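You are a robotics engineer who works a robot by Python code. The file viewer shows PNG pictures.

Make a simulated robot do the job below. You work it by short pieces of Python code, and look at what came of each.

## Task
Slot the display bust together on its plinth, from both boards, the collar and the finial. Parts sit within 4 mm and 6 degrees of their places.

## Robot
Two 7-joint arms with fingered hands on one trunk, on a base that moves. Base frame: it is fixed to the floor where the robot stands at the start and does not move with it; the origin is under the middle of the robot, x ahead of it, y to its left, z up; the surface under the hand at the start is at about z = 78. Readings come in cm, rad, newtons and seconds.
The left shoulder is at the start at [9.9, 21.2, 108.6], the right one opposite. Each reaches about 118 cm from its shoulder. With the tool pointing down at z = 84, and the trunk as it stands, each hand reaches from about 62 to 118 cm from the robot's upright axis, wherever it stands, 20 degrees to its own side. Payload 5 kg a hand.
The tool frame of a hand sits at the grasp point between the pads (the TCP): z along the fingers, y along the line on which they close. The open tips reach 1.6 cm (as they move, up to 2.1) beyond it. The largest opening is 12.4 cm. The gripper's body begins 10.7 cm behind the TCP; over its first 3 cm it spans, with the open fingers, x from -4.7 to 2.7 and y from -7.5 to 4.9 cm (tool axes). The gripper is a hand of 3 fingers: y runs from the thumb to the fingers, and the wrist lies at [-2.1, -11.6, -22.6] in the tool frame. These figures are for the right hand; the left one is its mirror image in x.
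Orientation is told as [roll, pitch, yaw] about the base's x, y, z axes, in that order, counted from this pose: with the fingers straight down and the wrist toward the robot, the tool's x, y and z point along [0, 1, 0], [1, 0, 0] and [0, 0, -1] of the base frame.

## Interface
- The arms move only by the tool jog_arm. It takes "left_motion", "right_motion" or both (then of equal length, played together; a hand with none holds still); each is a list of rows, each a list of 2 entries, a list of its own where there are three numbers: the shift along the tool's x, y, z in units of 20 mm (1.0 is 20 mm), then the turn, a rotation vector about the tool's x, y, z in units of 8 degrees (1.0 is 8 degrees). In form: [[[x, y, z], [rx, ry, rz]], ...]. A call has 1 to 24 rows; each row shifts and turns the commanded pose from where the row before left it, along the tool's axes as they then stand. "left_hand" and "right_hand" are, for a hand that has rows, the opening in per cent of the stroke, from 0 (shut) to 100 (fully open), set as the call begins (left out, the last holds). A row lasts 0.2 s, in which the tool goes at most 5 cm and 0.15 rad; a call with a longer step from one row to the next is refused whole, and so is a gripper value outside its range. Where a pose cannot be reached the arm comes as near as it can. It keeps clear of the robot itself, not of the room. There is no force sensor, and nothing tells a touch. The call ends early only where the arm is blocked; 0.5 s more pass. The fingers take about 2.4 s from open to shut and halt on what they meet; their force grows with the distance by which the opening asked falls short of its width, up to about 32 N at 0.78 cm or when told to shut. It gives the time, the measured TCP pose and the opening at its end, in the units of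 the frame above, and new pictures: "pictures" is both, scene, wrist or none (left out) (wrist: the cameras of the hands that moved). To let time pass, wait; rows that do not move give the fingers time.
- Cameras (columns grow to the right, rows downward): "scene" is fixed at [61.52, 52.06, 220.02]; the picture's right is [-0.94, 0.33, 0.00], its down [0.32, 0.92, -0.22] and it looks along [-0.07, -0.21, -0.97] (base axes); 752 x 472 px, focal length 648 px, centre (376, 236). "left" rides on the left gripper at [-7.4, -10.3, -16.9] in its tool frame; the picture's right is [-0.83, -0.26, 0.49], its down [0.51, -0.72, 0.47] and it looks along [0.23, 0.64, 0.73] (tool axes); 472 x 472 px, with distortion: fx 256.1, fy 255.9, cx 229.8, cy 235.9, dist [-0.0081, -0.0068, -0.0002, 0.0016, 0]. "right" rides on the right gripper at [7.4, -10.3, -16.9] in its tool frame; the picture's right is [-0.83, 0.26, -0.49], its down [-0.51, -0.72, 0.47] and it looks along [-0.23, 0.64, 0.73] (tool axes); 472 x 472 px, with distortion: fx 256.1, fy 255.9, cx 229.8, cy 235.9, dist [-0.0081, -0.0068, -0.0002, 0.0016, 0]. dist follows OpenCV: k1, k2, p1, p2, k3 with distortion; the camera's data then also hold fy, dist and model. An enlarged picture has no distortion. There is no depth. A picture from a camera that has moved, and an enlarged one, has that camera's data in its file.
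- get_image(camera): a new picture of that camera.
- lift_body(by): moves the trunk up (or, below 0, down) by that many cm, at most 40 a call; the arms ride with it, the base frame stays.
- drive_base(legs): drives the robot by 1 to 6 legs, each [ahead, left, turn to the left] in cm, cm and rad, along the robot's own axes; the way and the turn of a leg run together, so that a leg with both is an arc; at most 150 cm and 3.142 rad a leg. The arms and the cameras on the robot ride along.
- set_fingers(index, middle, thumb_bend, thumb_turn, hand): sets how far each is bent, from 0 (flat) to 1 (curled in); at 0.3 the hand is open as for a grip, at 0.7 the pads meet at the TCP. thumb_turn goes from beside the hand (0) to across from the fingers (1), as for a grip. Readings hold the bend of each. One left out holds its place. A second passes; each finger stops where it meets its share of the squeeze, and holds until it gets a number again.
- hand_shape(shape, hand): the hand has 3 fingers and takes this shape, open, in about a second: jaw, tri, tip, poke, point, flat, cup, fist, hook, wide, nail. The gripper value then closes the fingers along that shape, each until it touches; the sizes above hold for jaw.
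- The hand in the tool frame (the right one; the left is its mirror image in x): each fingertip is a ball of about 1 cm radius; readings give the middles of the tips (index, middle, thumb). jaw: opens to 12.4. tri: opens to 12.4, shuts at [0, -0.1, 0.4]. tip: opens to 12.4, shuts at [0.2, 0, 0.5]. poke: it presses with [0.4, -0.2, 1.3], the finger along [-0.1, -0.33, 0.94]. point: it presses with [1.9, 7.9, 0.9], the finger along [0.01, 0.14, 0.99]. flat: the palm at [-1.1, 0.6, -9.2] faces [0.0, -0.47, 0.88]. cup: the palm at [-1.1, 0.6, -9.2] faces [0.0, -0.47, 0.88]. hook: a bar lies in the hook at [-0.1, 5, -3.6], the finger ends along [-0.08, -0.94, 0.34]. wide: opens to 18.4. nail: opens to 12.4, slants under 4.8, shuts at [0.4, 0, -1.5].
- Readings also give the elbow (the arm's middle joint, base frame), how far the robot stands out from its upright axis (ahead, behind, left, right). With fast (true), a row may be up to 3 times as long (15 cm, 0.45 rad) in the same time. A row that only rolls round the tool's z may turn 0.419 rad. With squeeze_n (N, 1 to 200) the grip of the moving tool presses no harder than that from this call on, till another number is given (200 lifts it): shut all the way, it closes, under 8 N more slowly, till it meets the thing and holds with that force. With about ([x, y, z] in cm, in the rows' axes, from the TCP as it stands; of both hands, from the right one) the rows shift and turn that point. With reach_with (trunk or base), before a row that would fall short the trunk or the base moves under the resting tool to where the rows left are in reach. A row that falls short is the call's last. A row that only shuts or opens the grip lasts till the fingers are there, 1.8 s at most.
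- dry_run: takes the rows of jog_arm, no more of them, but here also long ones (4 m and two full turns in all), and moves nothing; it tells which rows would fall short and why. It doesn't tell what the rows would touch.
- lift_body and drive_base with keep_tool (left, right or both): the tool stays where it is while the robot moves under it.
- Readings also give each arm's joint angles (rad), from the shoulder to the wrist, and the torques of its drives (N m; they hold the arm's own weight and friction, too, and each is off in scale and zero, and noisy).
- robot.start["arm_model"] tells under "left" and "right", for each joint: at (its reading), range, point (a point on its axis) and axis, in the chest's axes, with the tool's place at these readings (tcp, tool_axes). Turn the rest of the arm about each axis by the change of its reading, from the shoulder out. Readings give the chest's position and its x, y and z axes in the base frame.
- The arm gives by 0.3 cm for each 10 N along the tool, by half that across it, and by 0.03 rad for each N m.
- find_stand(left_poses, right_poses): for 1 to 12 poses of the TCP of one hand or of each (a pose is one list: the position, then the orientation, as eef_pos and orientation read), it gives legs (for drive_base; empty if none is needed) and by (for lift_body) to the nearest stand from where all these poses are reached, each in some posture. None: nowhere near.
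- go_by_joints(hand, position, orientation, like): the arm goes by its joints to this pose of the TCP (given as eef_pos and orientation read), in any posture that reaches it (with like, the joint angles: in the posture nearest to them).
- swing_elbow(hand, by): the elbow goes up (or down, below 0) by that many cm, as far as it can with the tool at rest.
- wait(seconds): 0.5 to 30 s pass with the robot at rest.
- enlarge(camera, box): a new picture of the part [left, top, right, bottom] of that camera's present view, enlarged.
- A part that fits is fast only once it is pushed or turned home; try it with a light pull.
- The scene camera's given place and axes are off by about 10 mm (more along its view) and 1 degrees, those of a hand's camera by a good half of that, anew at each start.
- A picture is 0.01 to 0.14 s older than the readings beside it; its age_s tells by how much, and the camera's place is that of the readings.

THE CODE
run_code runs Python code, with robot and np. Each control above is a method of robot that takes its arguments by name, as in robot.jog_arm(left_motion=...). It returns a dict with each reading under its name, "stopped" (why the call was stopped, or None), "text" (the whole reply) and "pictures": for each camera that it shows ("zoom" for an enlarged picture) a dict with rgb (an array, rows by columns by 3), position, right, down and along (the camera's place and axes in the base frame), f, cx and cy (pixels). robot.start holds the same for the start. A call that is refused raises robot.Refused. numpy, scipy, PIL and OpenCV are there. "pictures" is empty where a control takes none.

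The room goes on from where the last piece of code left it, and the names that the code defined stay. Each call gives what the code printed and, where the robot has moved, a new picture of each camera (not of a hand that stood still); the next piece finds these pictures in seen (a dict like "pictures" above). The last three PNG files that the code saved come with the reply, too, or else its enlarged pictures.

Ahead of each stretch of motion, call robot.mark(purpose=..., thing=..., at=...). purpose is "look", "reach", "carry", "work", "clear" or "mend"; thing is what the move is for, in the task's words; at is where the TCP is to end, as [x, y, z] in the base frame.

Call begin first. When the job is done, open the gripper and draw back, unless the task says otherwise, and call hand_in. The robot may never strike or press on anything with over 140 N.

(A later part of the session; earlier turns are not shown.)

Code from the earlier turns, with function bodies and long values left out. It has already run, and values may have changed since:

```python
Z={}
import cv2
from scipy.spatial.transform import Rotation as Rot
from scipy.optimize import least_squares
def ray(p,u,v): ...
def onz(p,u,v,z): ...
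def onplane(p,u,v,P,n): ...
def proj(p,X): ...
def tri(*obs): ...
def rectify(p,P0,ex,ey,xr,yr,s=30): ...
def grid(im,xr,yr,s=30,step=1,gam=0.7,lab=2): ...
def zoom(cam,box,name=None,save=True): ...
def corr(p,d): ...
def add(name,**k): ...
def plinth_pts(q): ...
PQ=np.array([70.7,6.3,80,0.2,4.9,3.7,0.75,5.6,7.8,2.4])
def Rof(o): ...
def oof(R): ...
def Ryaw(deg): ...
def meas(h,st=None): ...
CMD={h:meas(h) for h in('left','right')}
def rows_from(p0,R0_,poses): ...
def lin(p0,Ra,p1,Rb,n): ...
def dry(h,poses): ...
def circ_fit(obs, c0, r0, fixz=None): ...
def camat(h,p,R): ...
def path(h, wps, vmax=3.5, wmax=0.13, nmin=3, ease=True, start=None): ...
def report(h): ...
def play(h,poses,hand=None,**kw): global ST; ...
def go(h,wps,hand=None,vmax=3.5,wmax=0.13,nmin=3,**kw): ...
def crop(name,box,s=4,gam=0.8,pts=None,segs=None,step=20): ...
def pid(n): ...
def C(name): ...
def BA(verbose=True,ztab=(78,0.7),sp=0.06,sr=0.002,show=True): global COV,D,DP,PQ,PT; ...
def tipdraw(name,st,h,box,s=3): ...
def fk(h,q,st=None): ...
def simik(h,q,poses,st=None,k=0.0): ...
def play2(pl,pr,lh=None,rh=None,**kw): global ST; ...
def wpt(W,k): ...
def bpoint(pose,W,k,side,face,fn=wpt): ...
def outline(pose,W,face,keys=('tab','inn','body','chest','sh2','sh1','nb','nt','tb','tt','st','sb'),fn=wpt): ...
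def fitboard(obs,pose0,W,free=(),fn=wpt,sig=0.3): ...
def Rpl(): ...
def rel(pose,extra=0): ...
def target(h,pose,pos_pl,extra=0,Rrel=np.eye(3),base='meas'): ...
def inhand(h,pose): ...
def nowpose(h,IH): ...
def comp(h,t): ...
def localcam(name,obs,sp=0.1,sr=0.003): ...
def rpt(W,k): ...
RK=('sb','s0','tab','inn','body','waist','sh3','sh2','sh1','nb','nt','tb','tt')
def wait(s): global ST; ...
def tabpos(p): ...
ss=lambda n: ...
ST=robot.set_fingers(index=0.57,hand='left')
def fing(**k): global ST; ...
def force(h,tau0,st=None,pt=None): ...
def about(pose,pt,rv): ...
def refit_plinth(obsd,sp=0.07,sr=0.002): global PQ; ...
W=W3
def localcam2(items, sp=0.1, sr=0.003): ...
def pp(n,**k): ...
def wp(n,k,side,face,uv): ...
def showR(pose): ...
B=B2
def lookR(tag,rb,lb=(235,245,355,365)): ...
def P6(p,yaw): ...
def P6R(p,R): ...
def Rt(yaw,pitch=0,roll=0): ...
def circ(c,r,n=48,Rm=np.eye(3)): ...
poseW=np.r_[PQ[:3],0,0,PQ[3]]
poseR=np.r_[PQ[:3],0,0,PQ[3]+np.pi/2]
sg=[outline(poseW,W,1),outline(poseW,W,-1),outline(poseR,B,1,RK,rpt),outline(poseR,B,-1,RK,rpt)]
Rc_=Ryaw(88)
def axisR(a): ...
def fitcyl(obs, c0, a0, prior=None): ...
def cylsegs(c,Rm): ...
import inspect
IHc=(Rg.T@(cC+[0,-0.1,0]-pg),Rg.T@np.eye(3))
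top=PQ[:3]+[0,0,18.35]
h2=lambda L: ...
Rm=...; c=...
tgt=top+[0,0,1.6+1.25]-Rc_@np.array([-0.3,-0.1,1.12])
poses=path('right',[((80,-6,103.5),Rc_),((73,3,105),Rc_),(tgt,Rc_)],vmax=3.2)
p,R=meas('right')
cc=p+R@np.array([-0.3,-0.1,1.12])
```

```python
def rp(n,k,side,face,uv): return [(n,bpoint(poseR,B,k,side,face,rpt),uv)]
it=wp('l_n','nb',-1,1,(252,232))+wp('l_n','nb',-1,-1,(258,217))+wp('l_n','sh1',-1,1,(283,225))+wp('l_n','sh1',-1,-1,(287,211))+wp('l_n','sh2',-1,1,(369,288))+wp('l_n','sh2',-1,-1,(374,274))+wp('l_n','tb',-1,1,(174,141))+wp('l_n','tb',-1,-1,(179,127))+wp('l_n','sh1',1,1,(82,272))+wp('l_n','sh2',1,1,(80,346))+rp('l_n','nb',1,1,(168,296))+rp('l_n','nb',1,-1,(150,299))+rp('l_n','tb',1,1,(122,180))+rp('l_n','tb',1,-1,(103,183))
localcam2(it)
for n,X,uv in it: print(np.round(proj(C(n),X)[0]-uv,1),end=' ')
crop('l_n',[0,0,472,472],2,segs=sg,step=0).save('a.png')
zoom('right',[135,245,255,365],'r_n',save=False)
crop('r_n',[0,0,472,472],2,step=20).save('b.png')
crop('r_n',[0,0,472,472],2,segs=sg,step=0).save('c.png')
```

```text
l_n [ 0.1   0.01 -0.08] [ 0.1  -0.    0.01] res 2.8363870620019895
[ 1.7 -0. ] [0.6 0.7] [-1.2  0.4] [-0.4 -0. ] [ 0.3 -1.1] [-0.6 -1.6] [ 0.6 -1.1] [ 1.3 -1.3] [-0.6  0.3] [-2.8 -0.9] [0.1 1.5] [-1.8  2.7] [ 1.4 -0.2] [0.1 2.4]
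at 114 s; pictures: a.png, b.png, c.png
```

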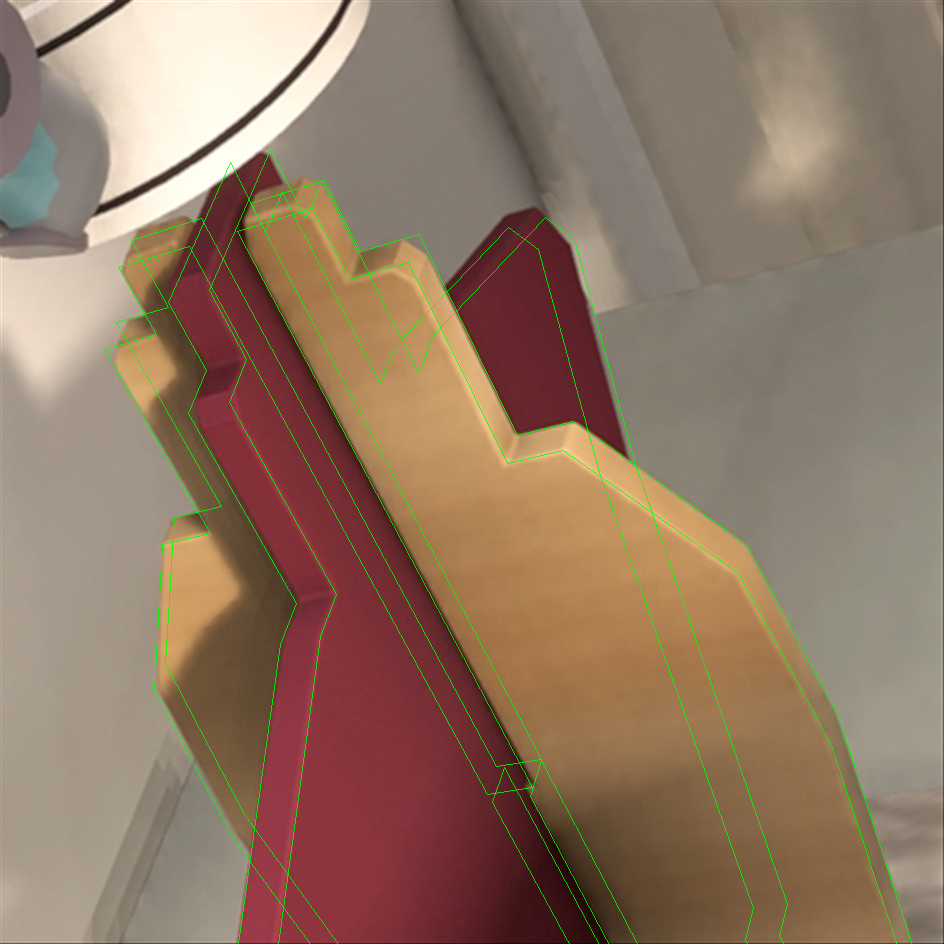

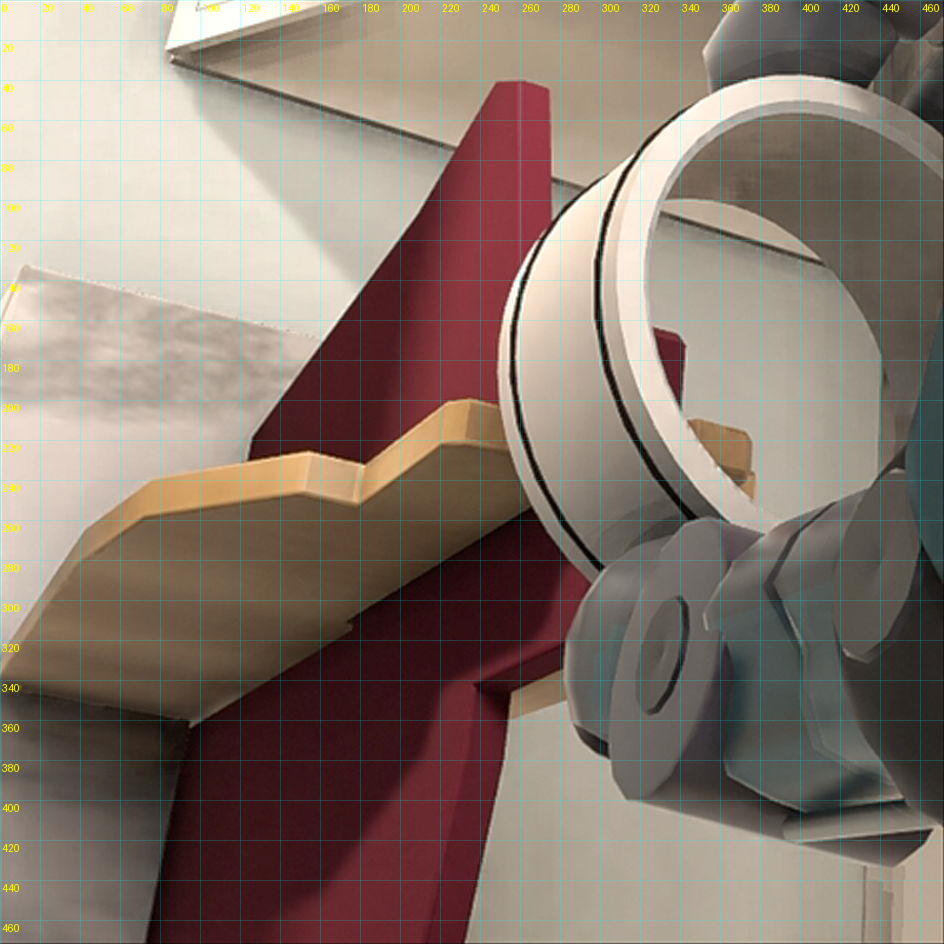

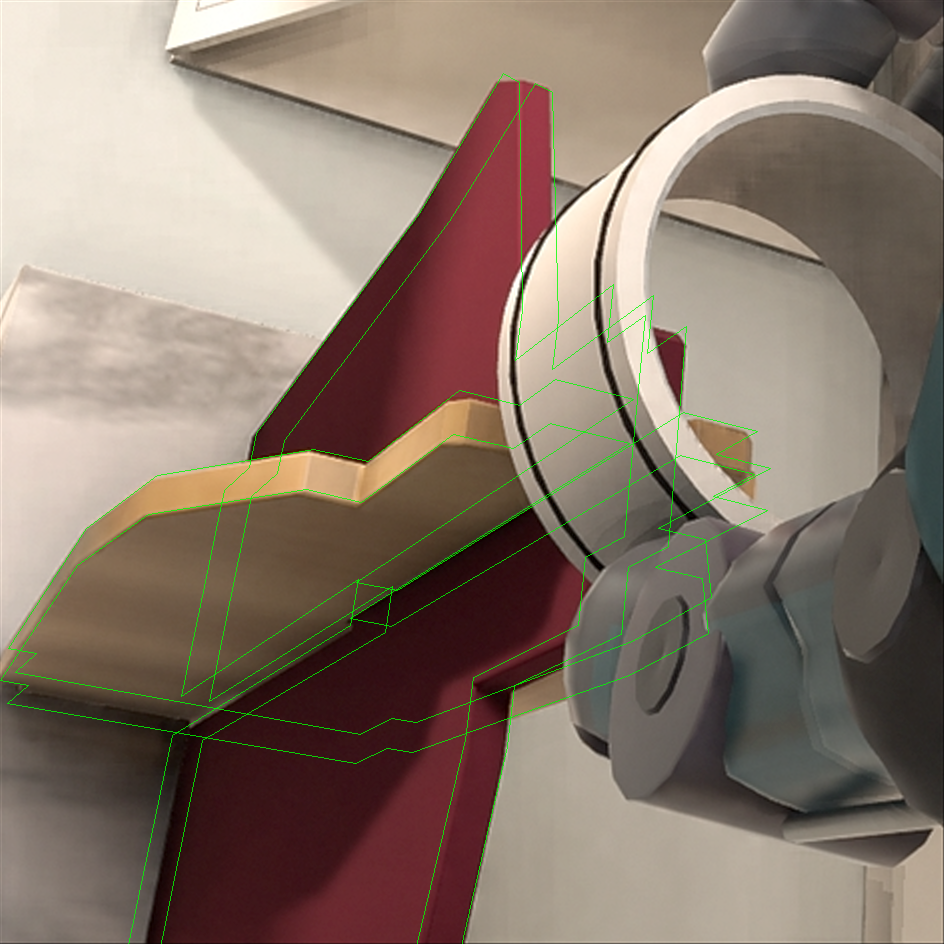

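```python
it=wp('r_n','nb',-1,-1,(179,251))+wp('r_n','nb',-1,1,(183,232))+wp('r_n','sh1',-1,-1,(151,245))+wp('r_n','sh1',-1,1,(155,226))+wp('r_n','sh2',-1,-1,(72,259))+wp('r_n','sh2',-1,1,(77,240))+rp('r_n','nb',-1,1,(237,341))+rp('r_n','nb',-1,-1,(256,347))+rp('r_n','sh2',1,1,(260,41))+rp('r_n','sh2',1,-1,(274,45))
localcam2(it)
for n,X,uv in it: print(np.round(proj(C(n),X)[0]-uv,1),end=' ')
from scipy.ndimage import map_coordinates, gaussian_filter
def snapdark(n,L,w=4):
    g=gaussian_filter(Z[n]['rgb'].astype(float).mean(2),0.7);L=np.array(L,float);out=[]
    for i,q in enumerate(L):
        t=L[min(i+1,len(L)-1)]-L[max(i-1,0)];t/=np.linalg.norm(t);nn=np.array([-t[1],t[0]]);s=np.linspace(-w,w,81)
        v=map_coordinates(g,[q[1]+s*nn[1],q[0]+s*nn[0]],order=1);out.append(q+nn*s[np.argmin(v)])
    return out
obsC=[('l_c',2.82,0.85,snapdark('l_c',[(148,308),(180,289),(220,260),(260,224),(290,187),(303,158),(305,145)])),
('l_c',2.82,-0.85,snapdark('l_c',[(186,414),(220,398),(260,373),(300,341),(330,307),(350,272),(356,250)])),
('r_n',2.82,0.85,snapdark('r_n',[(330,65),(312,86),(302,110),(298,140),(302,175),(315,210),(332,240),(345,256)])),
('r_n',2.82,-0.85,snapdark('r_n',[(285,102),(270,122),(259,150),(256,180),(261,212),(274,246),(290,272),(299,283)]))]
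def fitrings(obs,c0):
    cs={o[0]:C(o[0]) for o in obs}
    def res(x):
        c=x[:3];Rm=Rot.from_rotvec([x[3],x[4],0]).as_matrix();r=[]
        for n,rad,h,L in obs:
            uv=proj(cs[n],circ(c+Rm[:,2]*np.sign(h)*x[6],x[5],360,Rm));A=uv[:-1];E=uv[1:]-uv[:-1]
            for q in L:
                t=np.clip(((q-A)*E).sum(1)/(E*E).sum(1),0,1);dv=q-(A+E*t[:,None]);i=np.argmin((dv*dv).sum(1))
                r.append((dv[i,0]*E[i,1]-dv[i,1]*E[i,0])/np.linalg.norm(E[i]))
        return np.array(r)
    s=least_squares(res,np.r_[c0,0,0,2.8,0.85]);x=s.x
    print('c',x[:3],'rot',np.rad2deg(x[3:5]),'r,h',x[5:],'rms',np.sqrt(np.mean(s.fun**2)),'sd',np.sqrt(np.diag(np.linalg.inv(s.jac.T@s.jac))))
    return x
print();x=fitrings(obsC,cc)
c,Rm=fitcyl(obsC,cc,[0,0,1])
print(c-top, x[:3]-top)
crop('l_c',[0,0,472,472],2,segs=cylsegs(x[:3],Rot.from_rotvec([x[3],x[4],0]).as_matrix()),step=0).save('a.png')
crop('r_n',[0,0,472,472],2,segs=cylsegs(x[:3],Rot.from_rotvec([x[3],x[4],0]).as_matrix()),step=0).save('b.png')
```

```text
r_n [-0.    0.01  0.18] [-0.02  0.03  0.04] res 2.489637865291286
[0.2 1.5] [-0.3  0. ] [0.4 1.3] [ 0.3 -0.3] [ 0.1 -0.2] [-0.4 -0.9] [-1.  -0.4] [ 0.4 -2.5] [-1.   0.1] [1.3 1.3] 
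c [ 69.57   6.08 102.23] rot [-0.77  1.12] r,h [2.86 0.99] rms 0.8960955996206945 sd [0.04 0.02 0.03 0.01 0.01 0.03 0.01]
centre [ 69.45   6.1  102.05] axis [0.13 0.02 0.99] tilt 7.317233370059757 rms 4.285936739200672 sd [0.02 0.04 0.04 0.58 1.08]
[-0.03 -0.08  2.82] [ 0.09 -0.11  3.  ]
at 114 s; pictures: a.png, b.png
```

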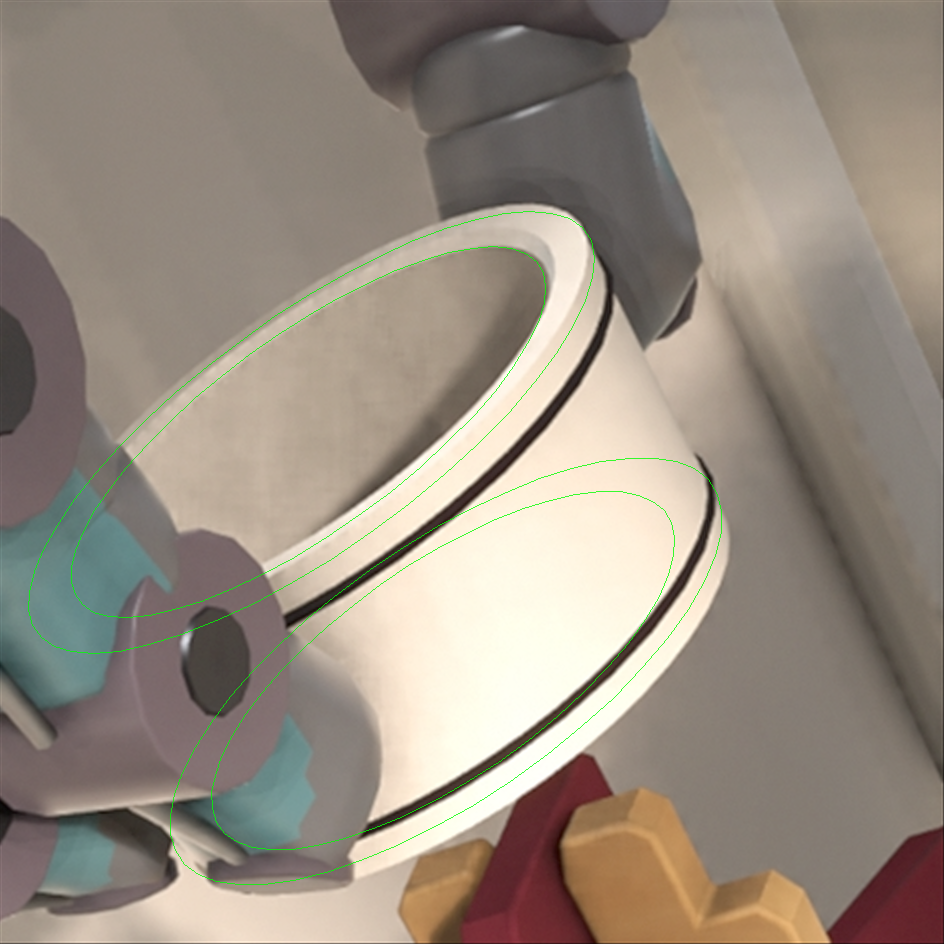

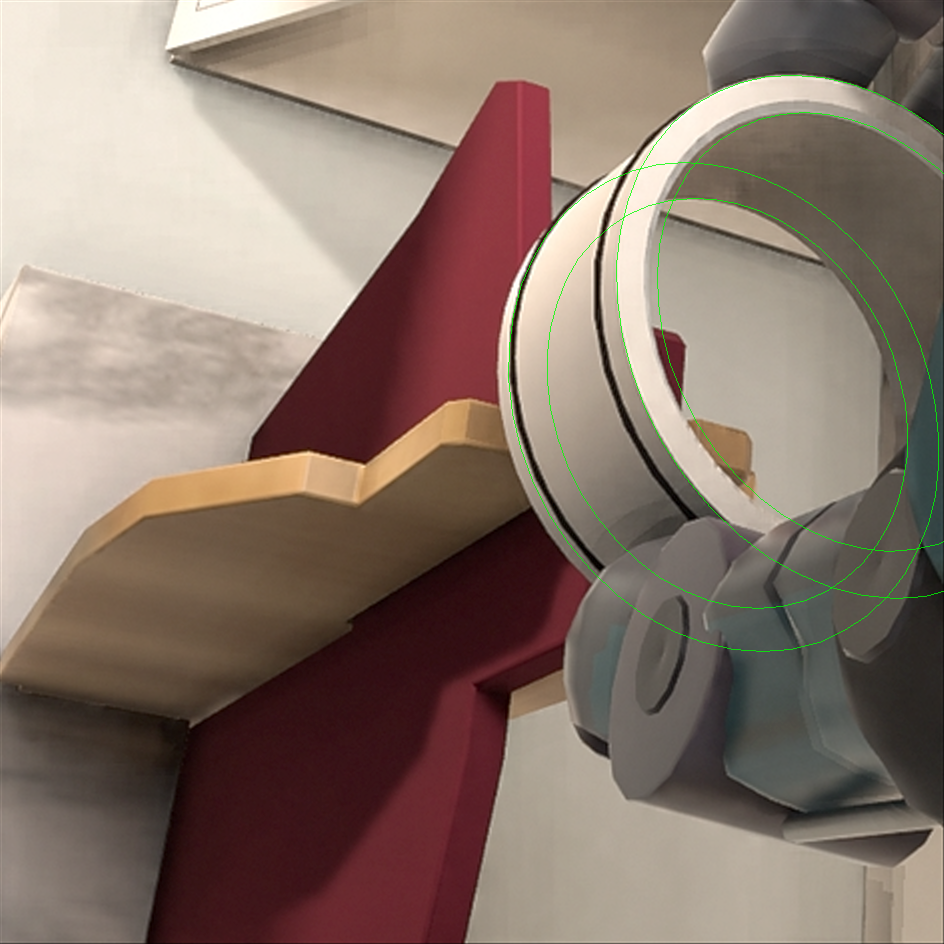

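```python
p,R=meas('right');IHc=(R.T@(x[:3]-p),R.T@Rot.from_rotvec([x[3],x[4],0]).as_matrix());print(IHc[0])
robot.mark(purpose='carry',thing='collar',at=[69.1,6.4,97.15])
p0=CMD['right'][0].copy();d=np.array([-0.09,0.11,0])
play('right',[(p0+d*k+[0,0,-z],Rc_) for k,z in ((0.6,0.5),(1,1.3),(1,2.0),(1,2.45))],squeeze_n=10)
tau_c=np.array(ST['right_joint torques'])
zoom('left',[243,105,303,165],'l_c',save=False);zoom('right',[135,245,255,365],'r_n',save=False)
def cyl2(c,Rm): return [circ(c+Rm[:,2]*h,r,48,Rm) for r,h in ((2.86,0.99),(2.86,-0.99),(2.38,1.4))]
p,R=meas('right');cc=p+R@IHc[0];print(cc-top)
crop('l_c',[0,0,472,472],2,segs=cyl2(cc,R@IHc[1]),step=0).save('a.png')
crop('r_n',[0,0,472,472],2,segs=cyl2(cc,R@IHc[1])+sg,step=0).save('b.png')
```

```text
[-0.43 -0.26  0.91]
right at [ 69.19   6.34 100.66] rpy [ 0.06  0.11 87.89] | err [ 0.1  -0.07 -0.09] [-0.11  0.06 -0.11] gap 4.5 t 115.0
[ 0.13 -0.13  0.53]
at 115 s; pictures: scene, right, a.png, b.png
```

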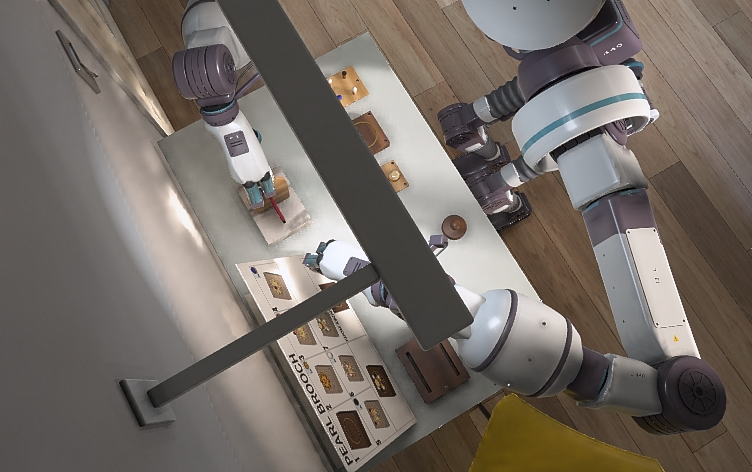

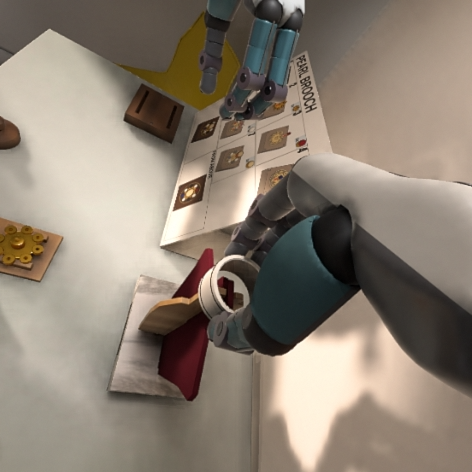

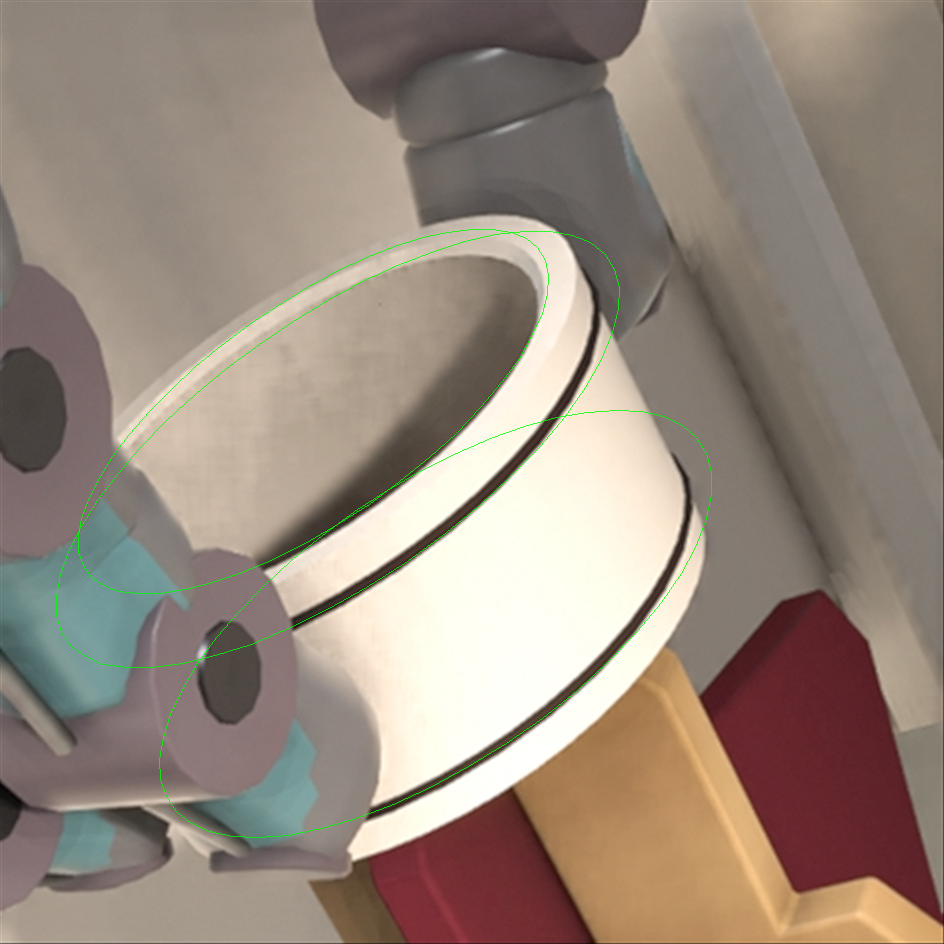

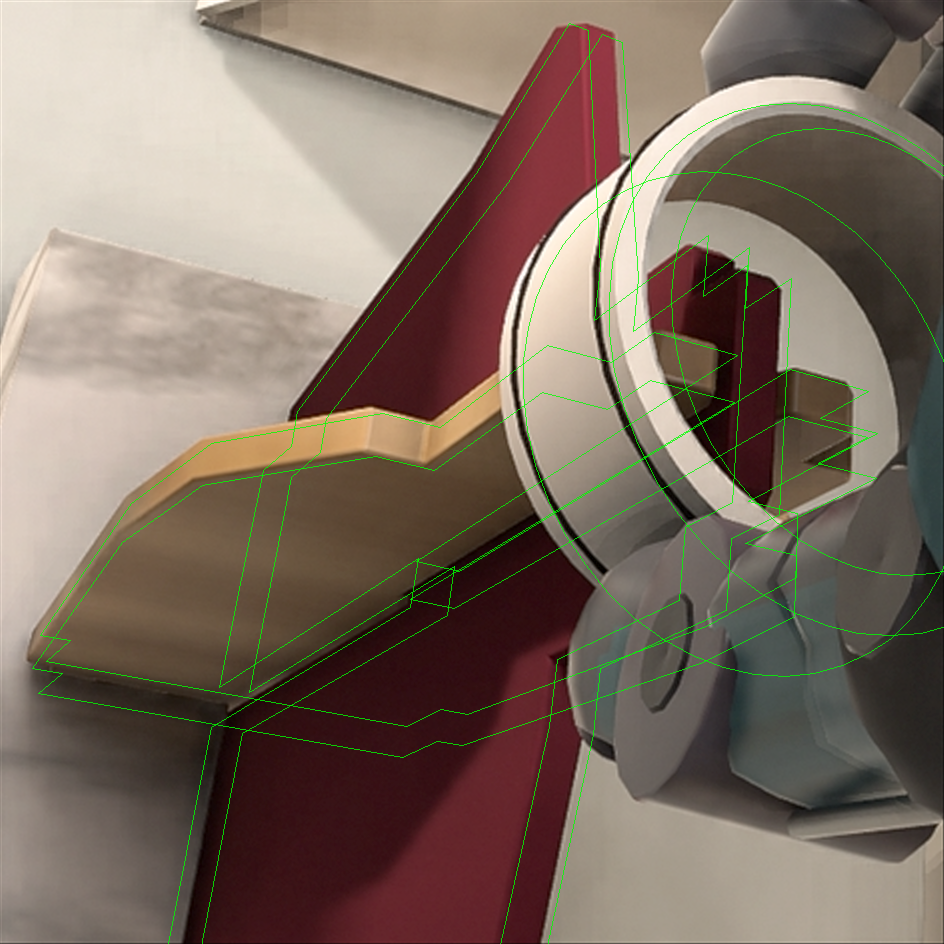

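```python
it=wp('r_n','nb',-1,-1,(214,231))+wp('r_n','nb',-1,1,(217,212))+wp('r_n','sh1',-1,-1,(183,225))+wp('r_n','sh1',-1,1,(186,204))+wp('r_n','sh2',-1,-1,(96,240))+wp('r_n','sh2',-1,1,(102,220))+rp('r_n','nb',-1,1,(276,328))+rp('r_n','sh2',1,1,(293,12.5))+rp('r_n','sh2',1,-1,(308,16))
localcam2(it)
for n,X,uv in it: print(np.round(proj(C(n),X)[0]-uv,1),end=' ')
ringR=[('r_n',2.82,0.85,snapdark('r_n',[(330,65),(312,86),(302,110),(298,140),(302,175),(315,210),(332,240),(345,256)])),
('r_n',2.82,-0.85,snapdark('r_n',[(270,122),(259,150),(256,180),(261,212),(274,246),(290,272),(299,283)]))]
obsC=[('l_c',2.82,0.85,snapdark('l_c',[(150,311),(185,291),(220,266),(255,234),(280,203),(294,177),(298,155)])),
('l_c',2.82,-0.85,snapdark('l_c',[(188,405),(220,391),(260,367),(300,332),(325,303),(340,272),(345,250)]))]+ringR
print();x=fitrings(obsC,cc);print(x[:3]-top)
Rm=Rot.from_rotvec([x[3],x[4],0]).as_matrix()
crop('l_c',[0,0,472,472],2,segs=cyl2(x[:3],Rm)+sg,step=0).save('a.png')
crop('r_n',[0,0,472,472],2,segs=cyl2(x[:3],Rm)+sg+[circ(x[:3]-Rm[:,2]*1.35,2.35,48,Rm)],step=0).save('b.png')
```

```text
r_n [0.05 0.07 0.14] [-0.09  0.04  0.  ] res 1.7032560701926087
[-0.6  1.6] [-0.2 -1.2] [0.9 0.7] [ 1.6 -0.2] [0.8 0.2] [-0.6 -0.8] [-0.8 -0.5] [-1.5 -0.5] [0.5 1.7] 
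c [ 69.78   6.2  100.  ] rot [-2.05  0.32] r,h [3.15 0.98] rms 2.7205186016318983 sd [0.04 0.   0.03 0.   0.01 0.04 0.01]
[0.3  0.01 0.77]
at 115 s; pictures: a.png, b.png
```

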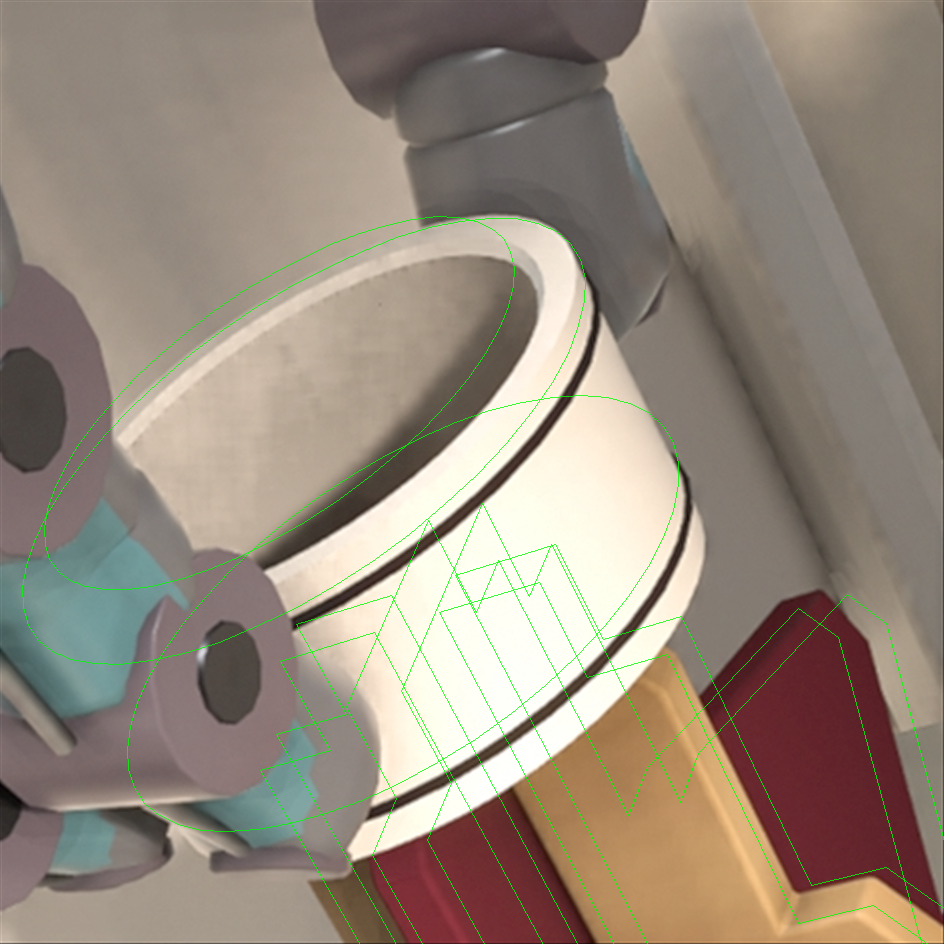

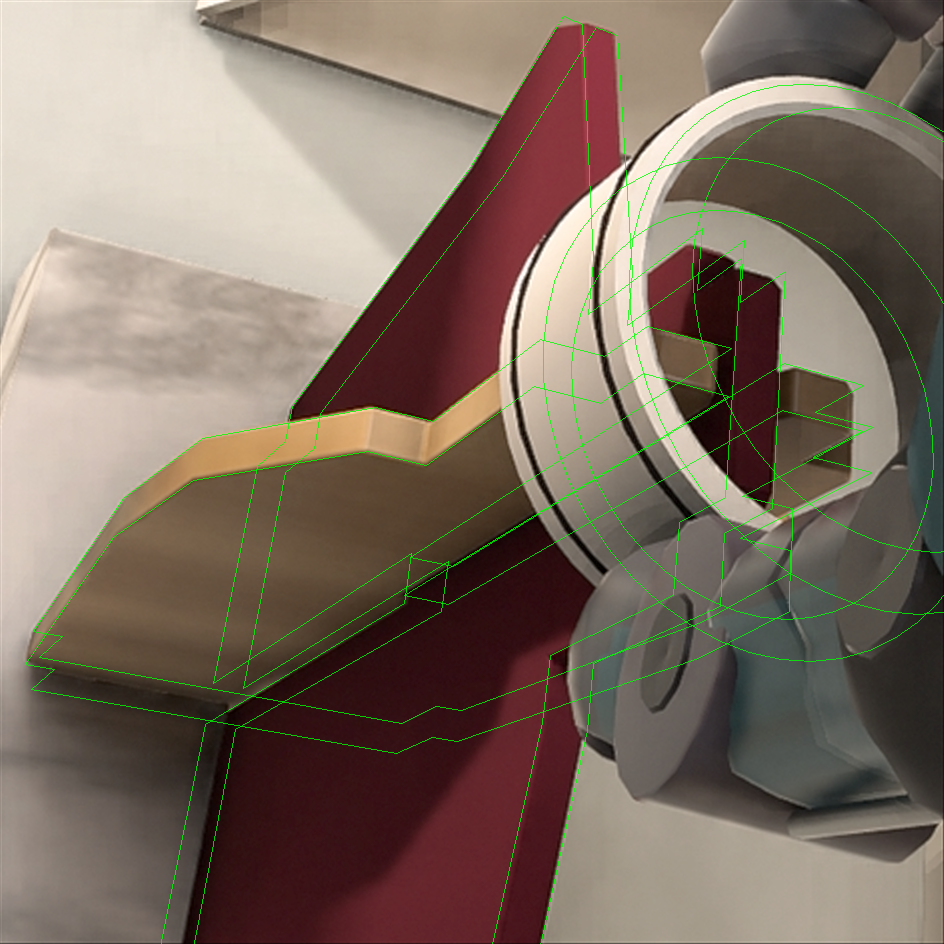

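```python
old=Z['l_n']['rgb'].copy()
zoom('left',[250,125,330,205],'l_n',save=False)
a=cv2.cvtColor(old,cv2.COLOR_RGB2GRAY).astype(np.float32)[200:460,200:460];b=cv2.cvtColor(Z['l_n']['rgb'],cv2.COLOR_RGB2GRAY).astype(np.float32)[200:460,200:460]
sh,_=cv2.phaseCorrelate(a,b,cv2.createHanningWindow((260,260),cv2.CV_32F));print('shift',sh)
LN0=[(X,np.array(uv,float)) for n,X,uv in wp('l_n','nb',-1,1,(252,232))+wp('l_n','nb',-1,-1,(258,217))+wp('l_n','sh1',-1,1,(283,225))+wp('l_n','sh1',-1,-1,(287,211))+wp('l_n','sh2',-1,1,(369,288))+wp('l_n','sh2',-1,-1,(374,274))+wp('l_n','tb',-1,1,(174,141))+wp('l_n','tb',-1,-1,(179,127))+wp('l_n','sh1',1,1,(82,272))+wp('l_n','sh2',1,1,(80,346))+rp('l_n','nb',1,1,(168,296))+rp('l_n','nb',1,-1,(150,299))+rp('l_n','tb',1,1,(122,180))+rp('l_n','tb',1,-1,(103,183))]
LNref=old
def anchorL(win=(200,460,200,460)):
    zoom('left',[250,125,330,205],'l_n',save=False);t,bm,l,r=win
    a=cv2.cvtColor(LNref,cv2.COLOR_RGB2GRAY).astype(np.float32);b=cv2.cvtColor(Z['l_n']['rgb'],cv2.COLOR_RGB2GRAY).astype(np.float32)
    T=a[255:330,335:410];m=cv2.matchTemplate(b[235:350,315:430],T,cv2.TM_CCOEFF_NORMED);m=cv2.resize(m,None,fx=5,fy=5,interpolation=cv2.INTER_CUBIC)
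    _,mx,_,loc=cv2.minMaxLoc(m);sh=(np.array(loc)-2)/5-20;print('shift',sh,mx)
    localcam2([('l_n',X,uv+sh) for X,uv in LN0])
anchorL()
x=fitrings(obsC,cc);print(x[:3]-top)
Rm=Rot.from_rotvec([x[3],x[4],0]).as_matrix()
crop('l_c',[0,0,472,472],2,segs=cyl2(x[:3],Rm)+sg,step=0).save('a.png')
crop('r_n',[0,0,472,472],2,segs=cyl2(x[:3],Rm)+sg+[circ(x[:3]-Rm[:,2]*1.35,2.35,48,Rm)],step=0).save('b.png')
```

```text
shift (-0.7129703854444642, 0.08763284444088981)
shift [-0.4  0.4] 0.9944964647293091
l_n [ 0.1   0.   -0.08] [0.11 0.   0.01] res 2.7915789825766524
c [69.57  6.2  99.9 ] rot [-0.48  0.61] r,h [2.92 0.99] rms 1.4232867610321474 sd [0.04 0.03 0.03 0.01 0.01 0.04 0.01]
[0.1  0.01 0.67]
at 115 s; pictures: a.png, b.png
```

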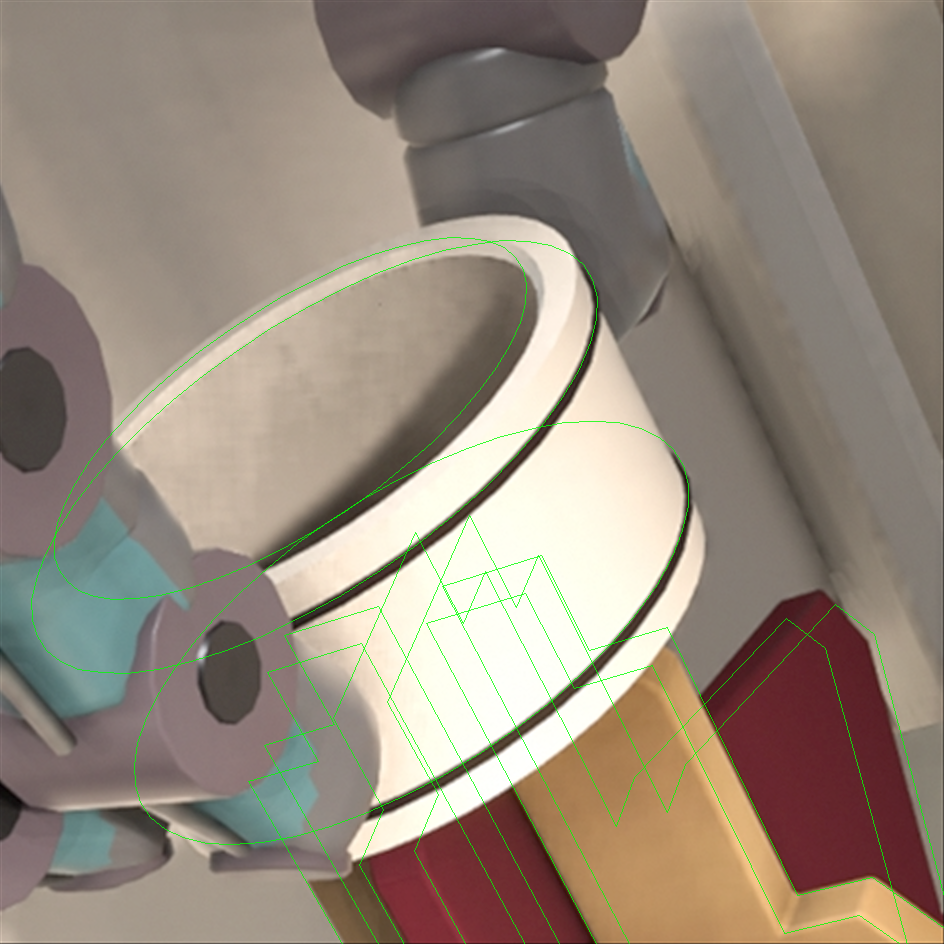

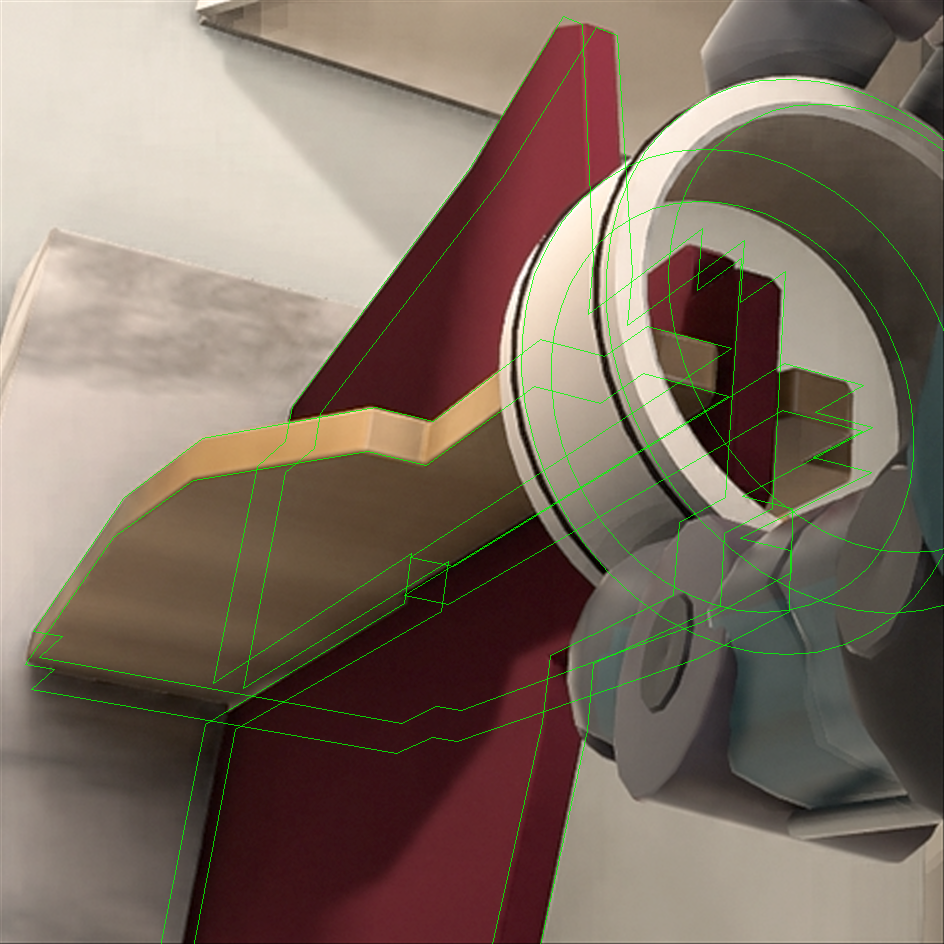

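```python
p0=CMD['right'][0].copy()
play('right',[(p0+[-0.04,0,-z],Rc_) for z in (0.3,0.7,1.1,1.5)],squeeze_n=10)
print(force('right',tau_c)[0],ST['right_fingertips'])
anchorL()
zoom('left',[243,110,313,180],'l_c',save=False);zoom('right',[135,225,275,365],'r_n',save=False)
p,R=meas('right');cc=p+R@IHc[0];print(cc-top)
crop('l_c',[0,0,472,472],2,segs=cyl2(cc,R@IHc[1]),step=0).save('a.png')
crop('r_n',[0,0,472,472],2,segs=cyl2(cc,R@IHc[1]),step=0).save('b.png')
```

```text
right at [69.16  6.41 99.28] rpy [ 0.06  0.   87.89] | err [0.11 0.   0.03] [ 0.    0.06 -0.11] gap 4.53 t 116.2
[ 1.02  1.1  -2.26] [[0.83, 2.99, 0.52], [-1.66, 2.96, 0.49], [-0.03, -3.85, 0.35]]
shift [-0.6  0.6] 0.9926131963729858
l_n [ 0.1   0.   -0.09] [0.11 0.   0.01] res 2.817520749914763
[ 0.1  -0.06 -0.86]
at 116 s; pictures: scene, right, a.png, b.png
```

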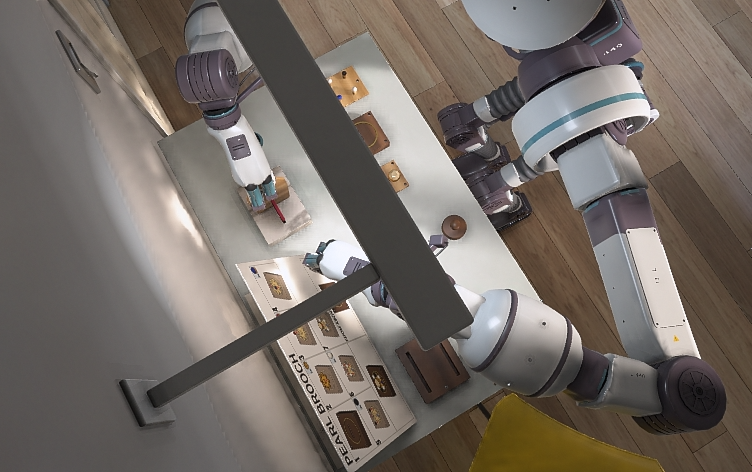

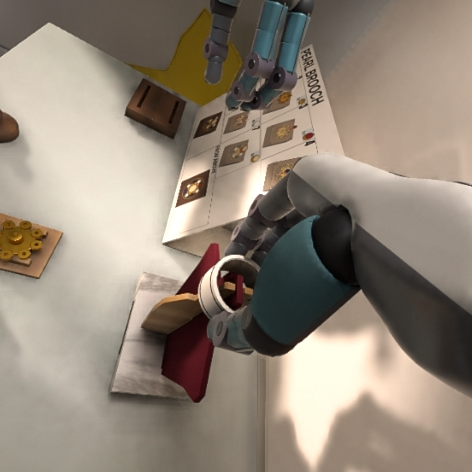

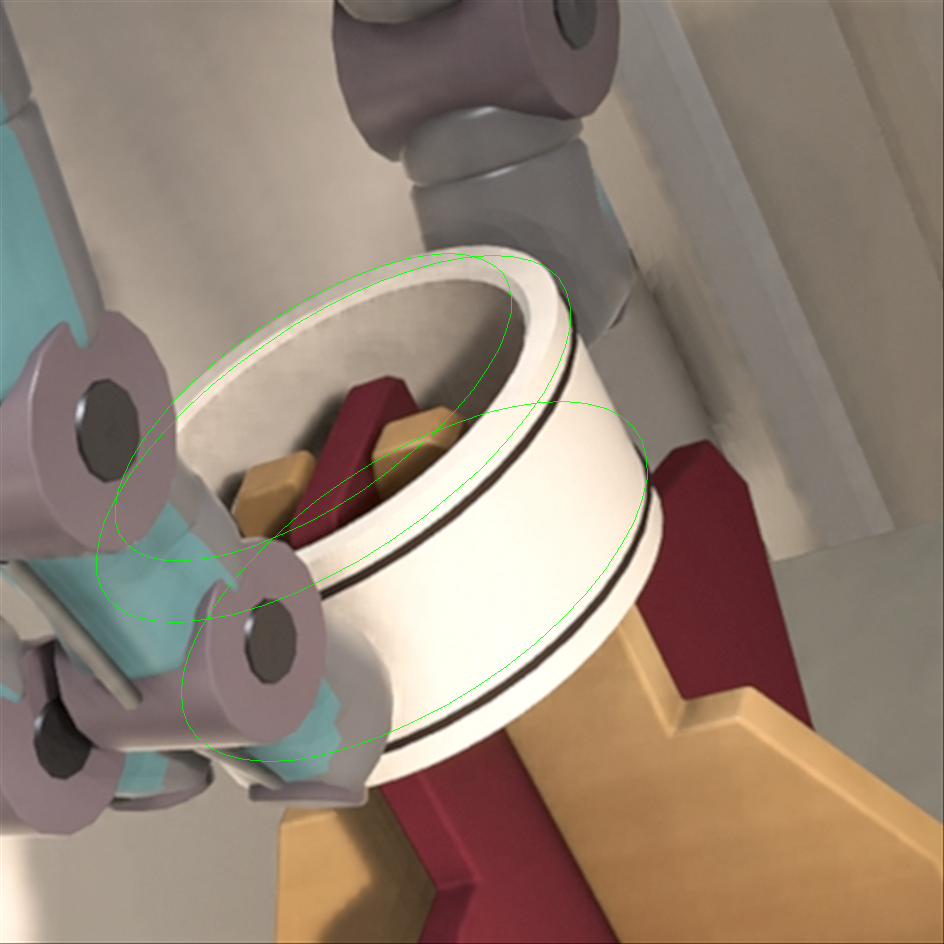

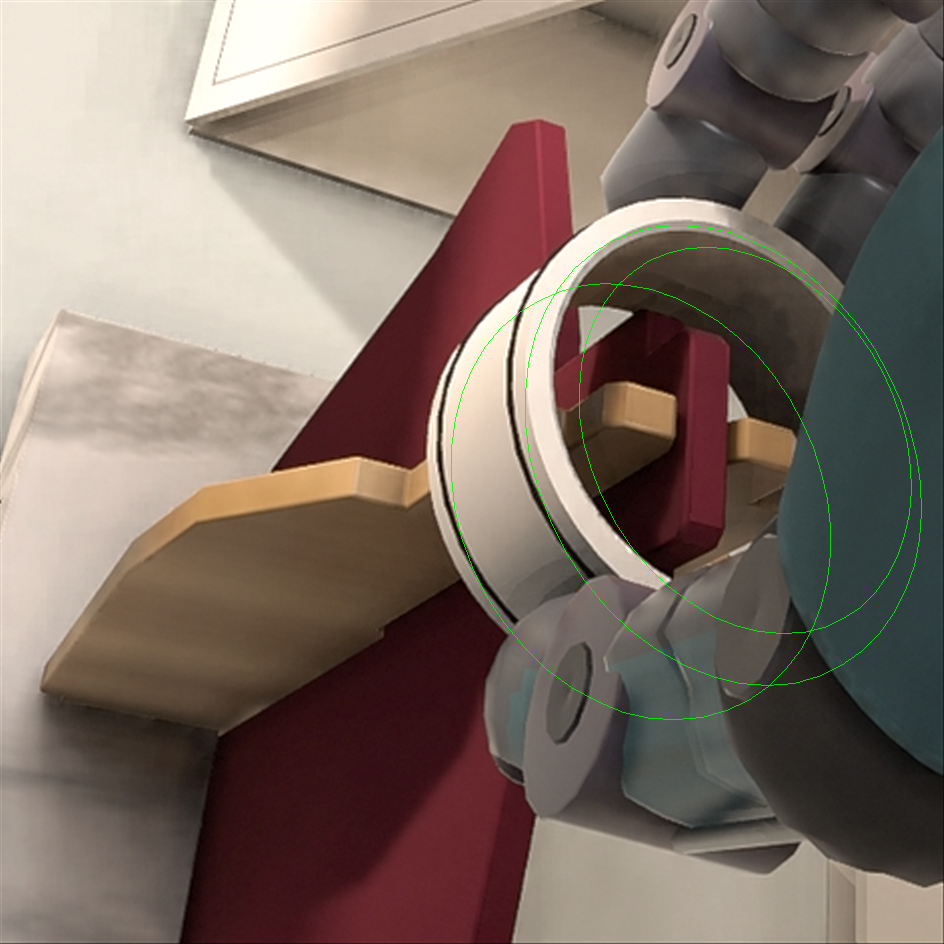

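```python
p0=CMD['right'][0].copy()
play('right',[(p0+[-0.03,0,-z],Rc_) for z in (0.4,1.0,1.6,2.0,2.3)],squeeze_n=10)
print(force('right',tau_c)[0],ST['right_fingertips'])
anchorL()
zoom('left',[243,110,313,180],'l_c',save=False);zoom('right',[135,225,275,365],'r_n',save=False)
p,R=meas('right');cc=p+R@IHc[0];print(cc-top)
cSeat=PQ[:3]+[0,0,13.92+1.42]
crop('l_c',[0,0,472,472],2,segs=cyl2(cSeat,np.eye(3)),step=0).save('a.png')
crop('r_n',[0,0,472,472],2,step=0).save('b.png')
```

```text
right at [69.14  6.39 97.16] rpy [ 0.06 -0.11 87.89] | err [ 0.12 -0.02  0.21] [ 0.12  0.05 -0.11] gap 4.54 t 117.5
[-4.58 -0.63 -4.9 ] [[0.83, 2.99, 0.52], [-1.66, 2.96, 0.49], [-0.03, -3.85, 0.35]]
shift [-0.6  2.4] 0.980178952217102
l_n [ 0.09 -0.   -0.06] [ 0.14 -0.01  0.  ] res 2.66039535434561
[ 0.08 -0.07 -2.98]
at 118 s; pictures: scene, right, a.png, b.png
```

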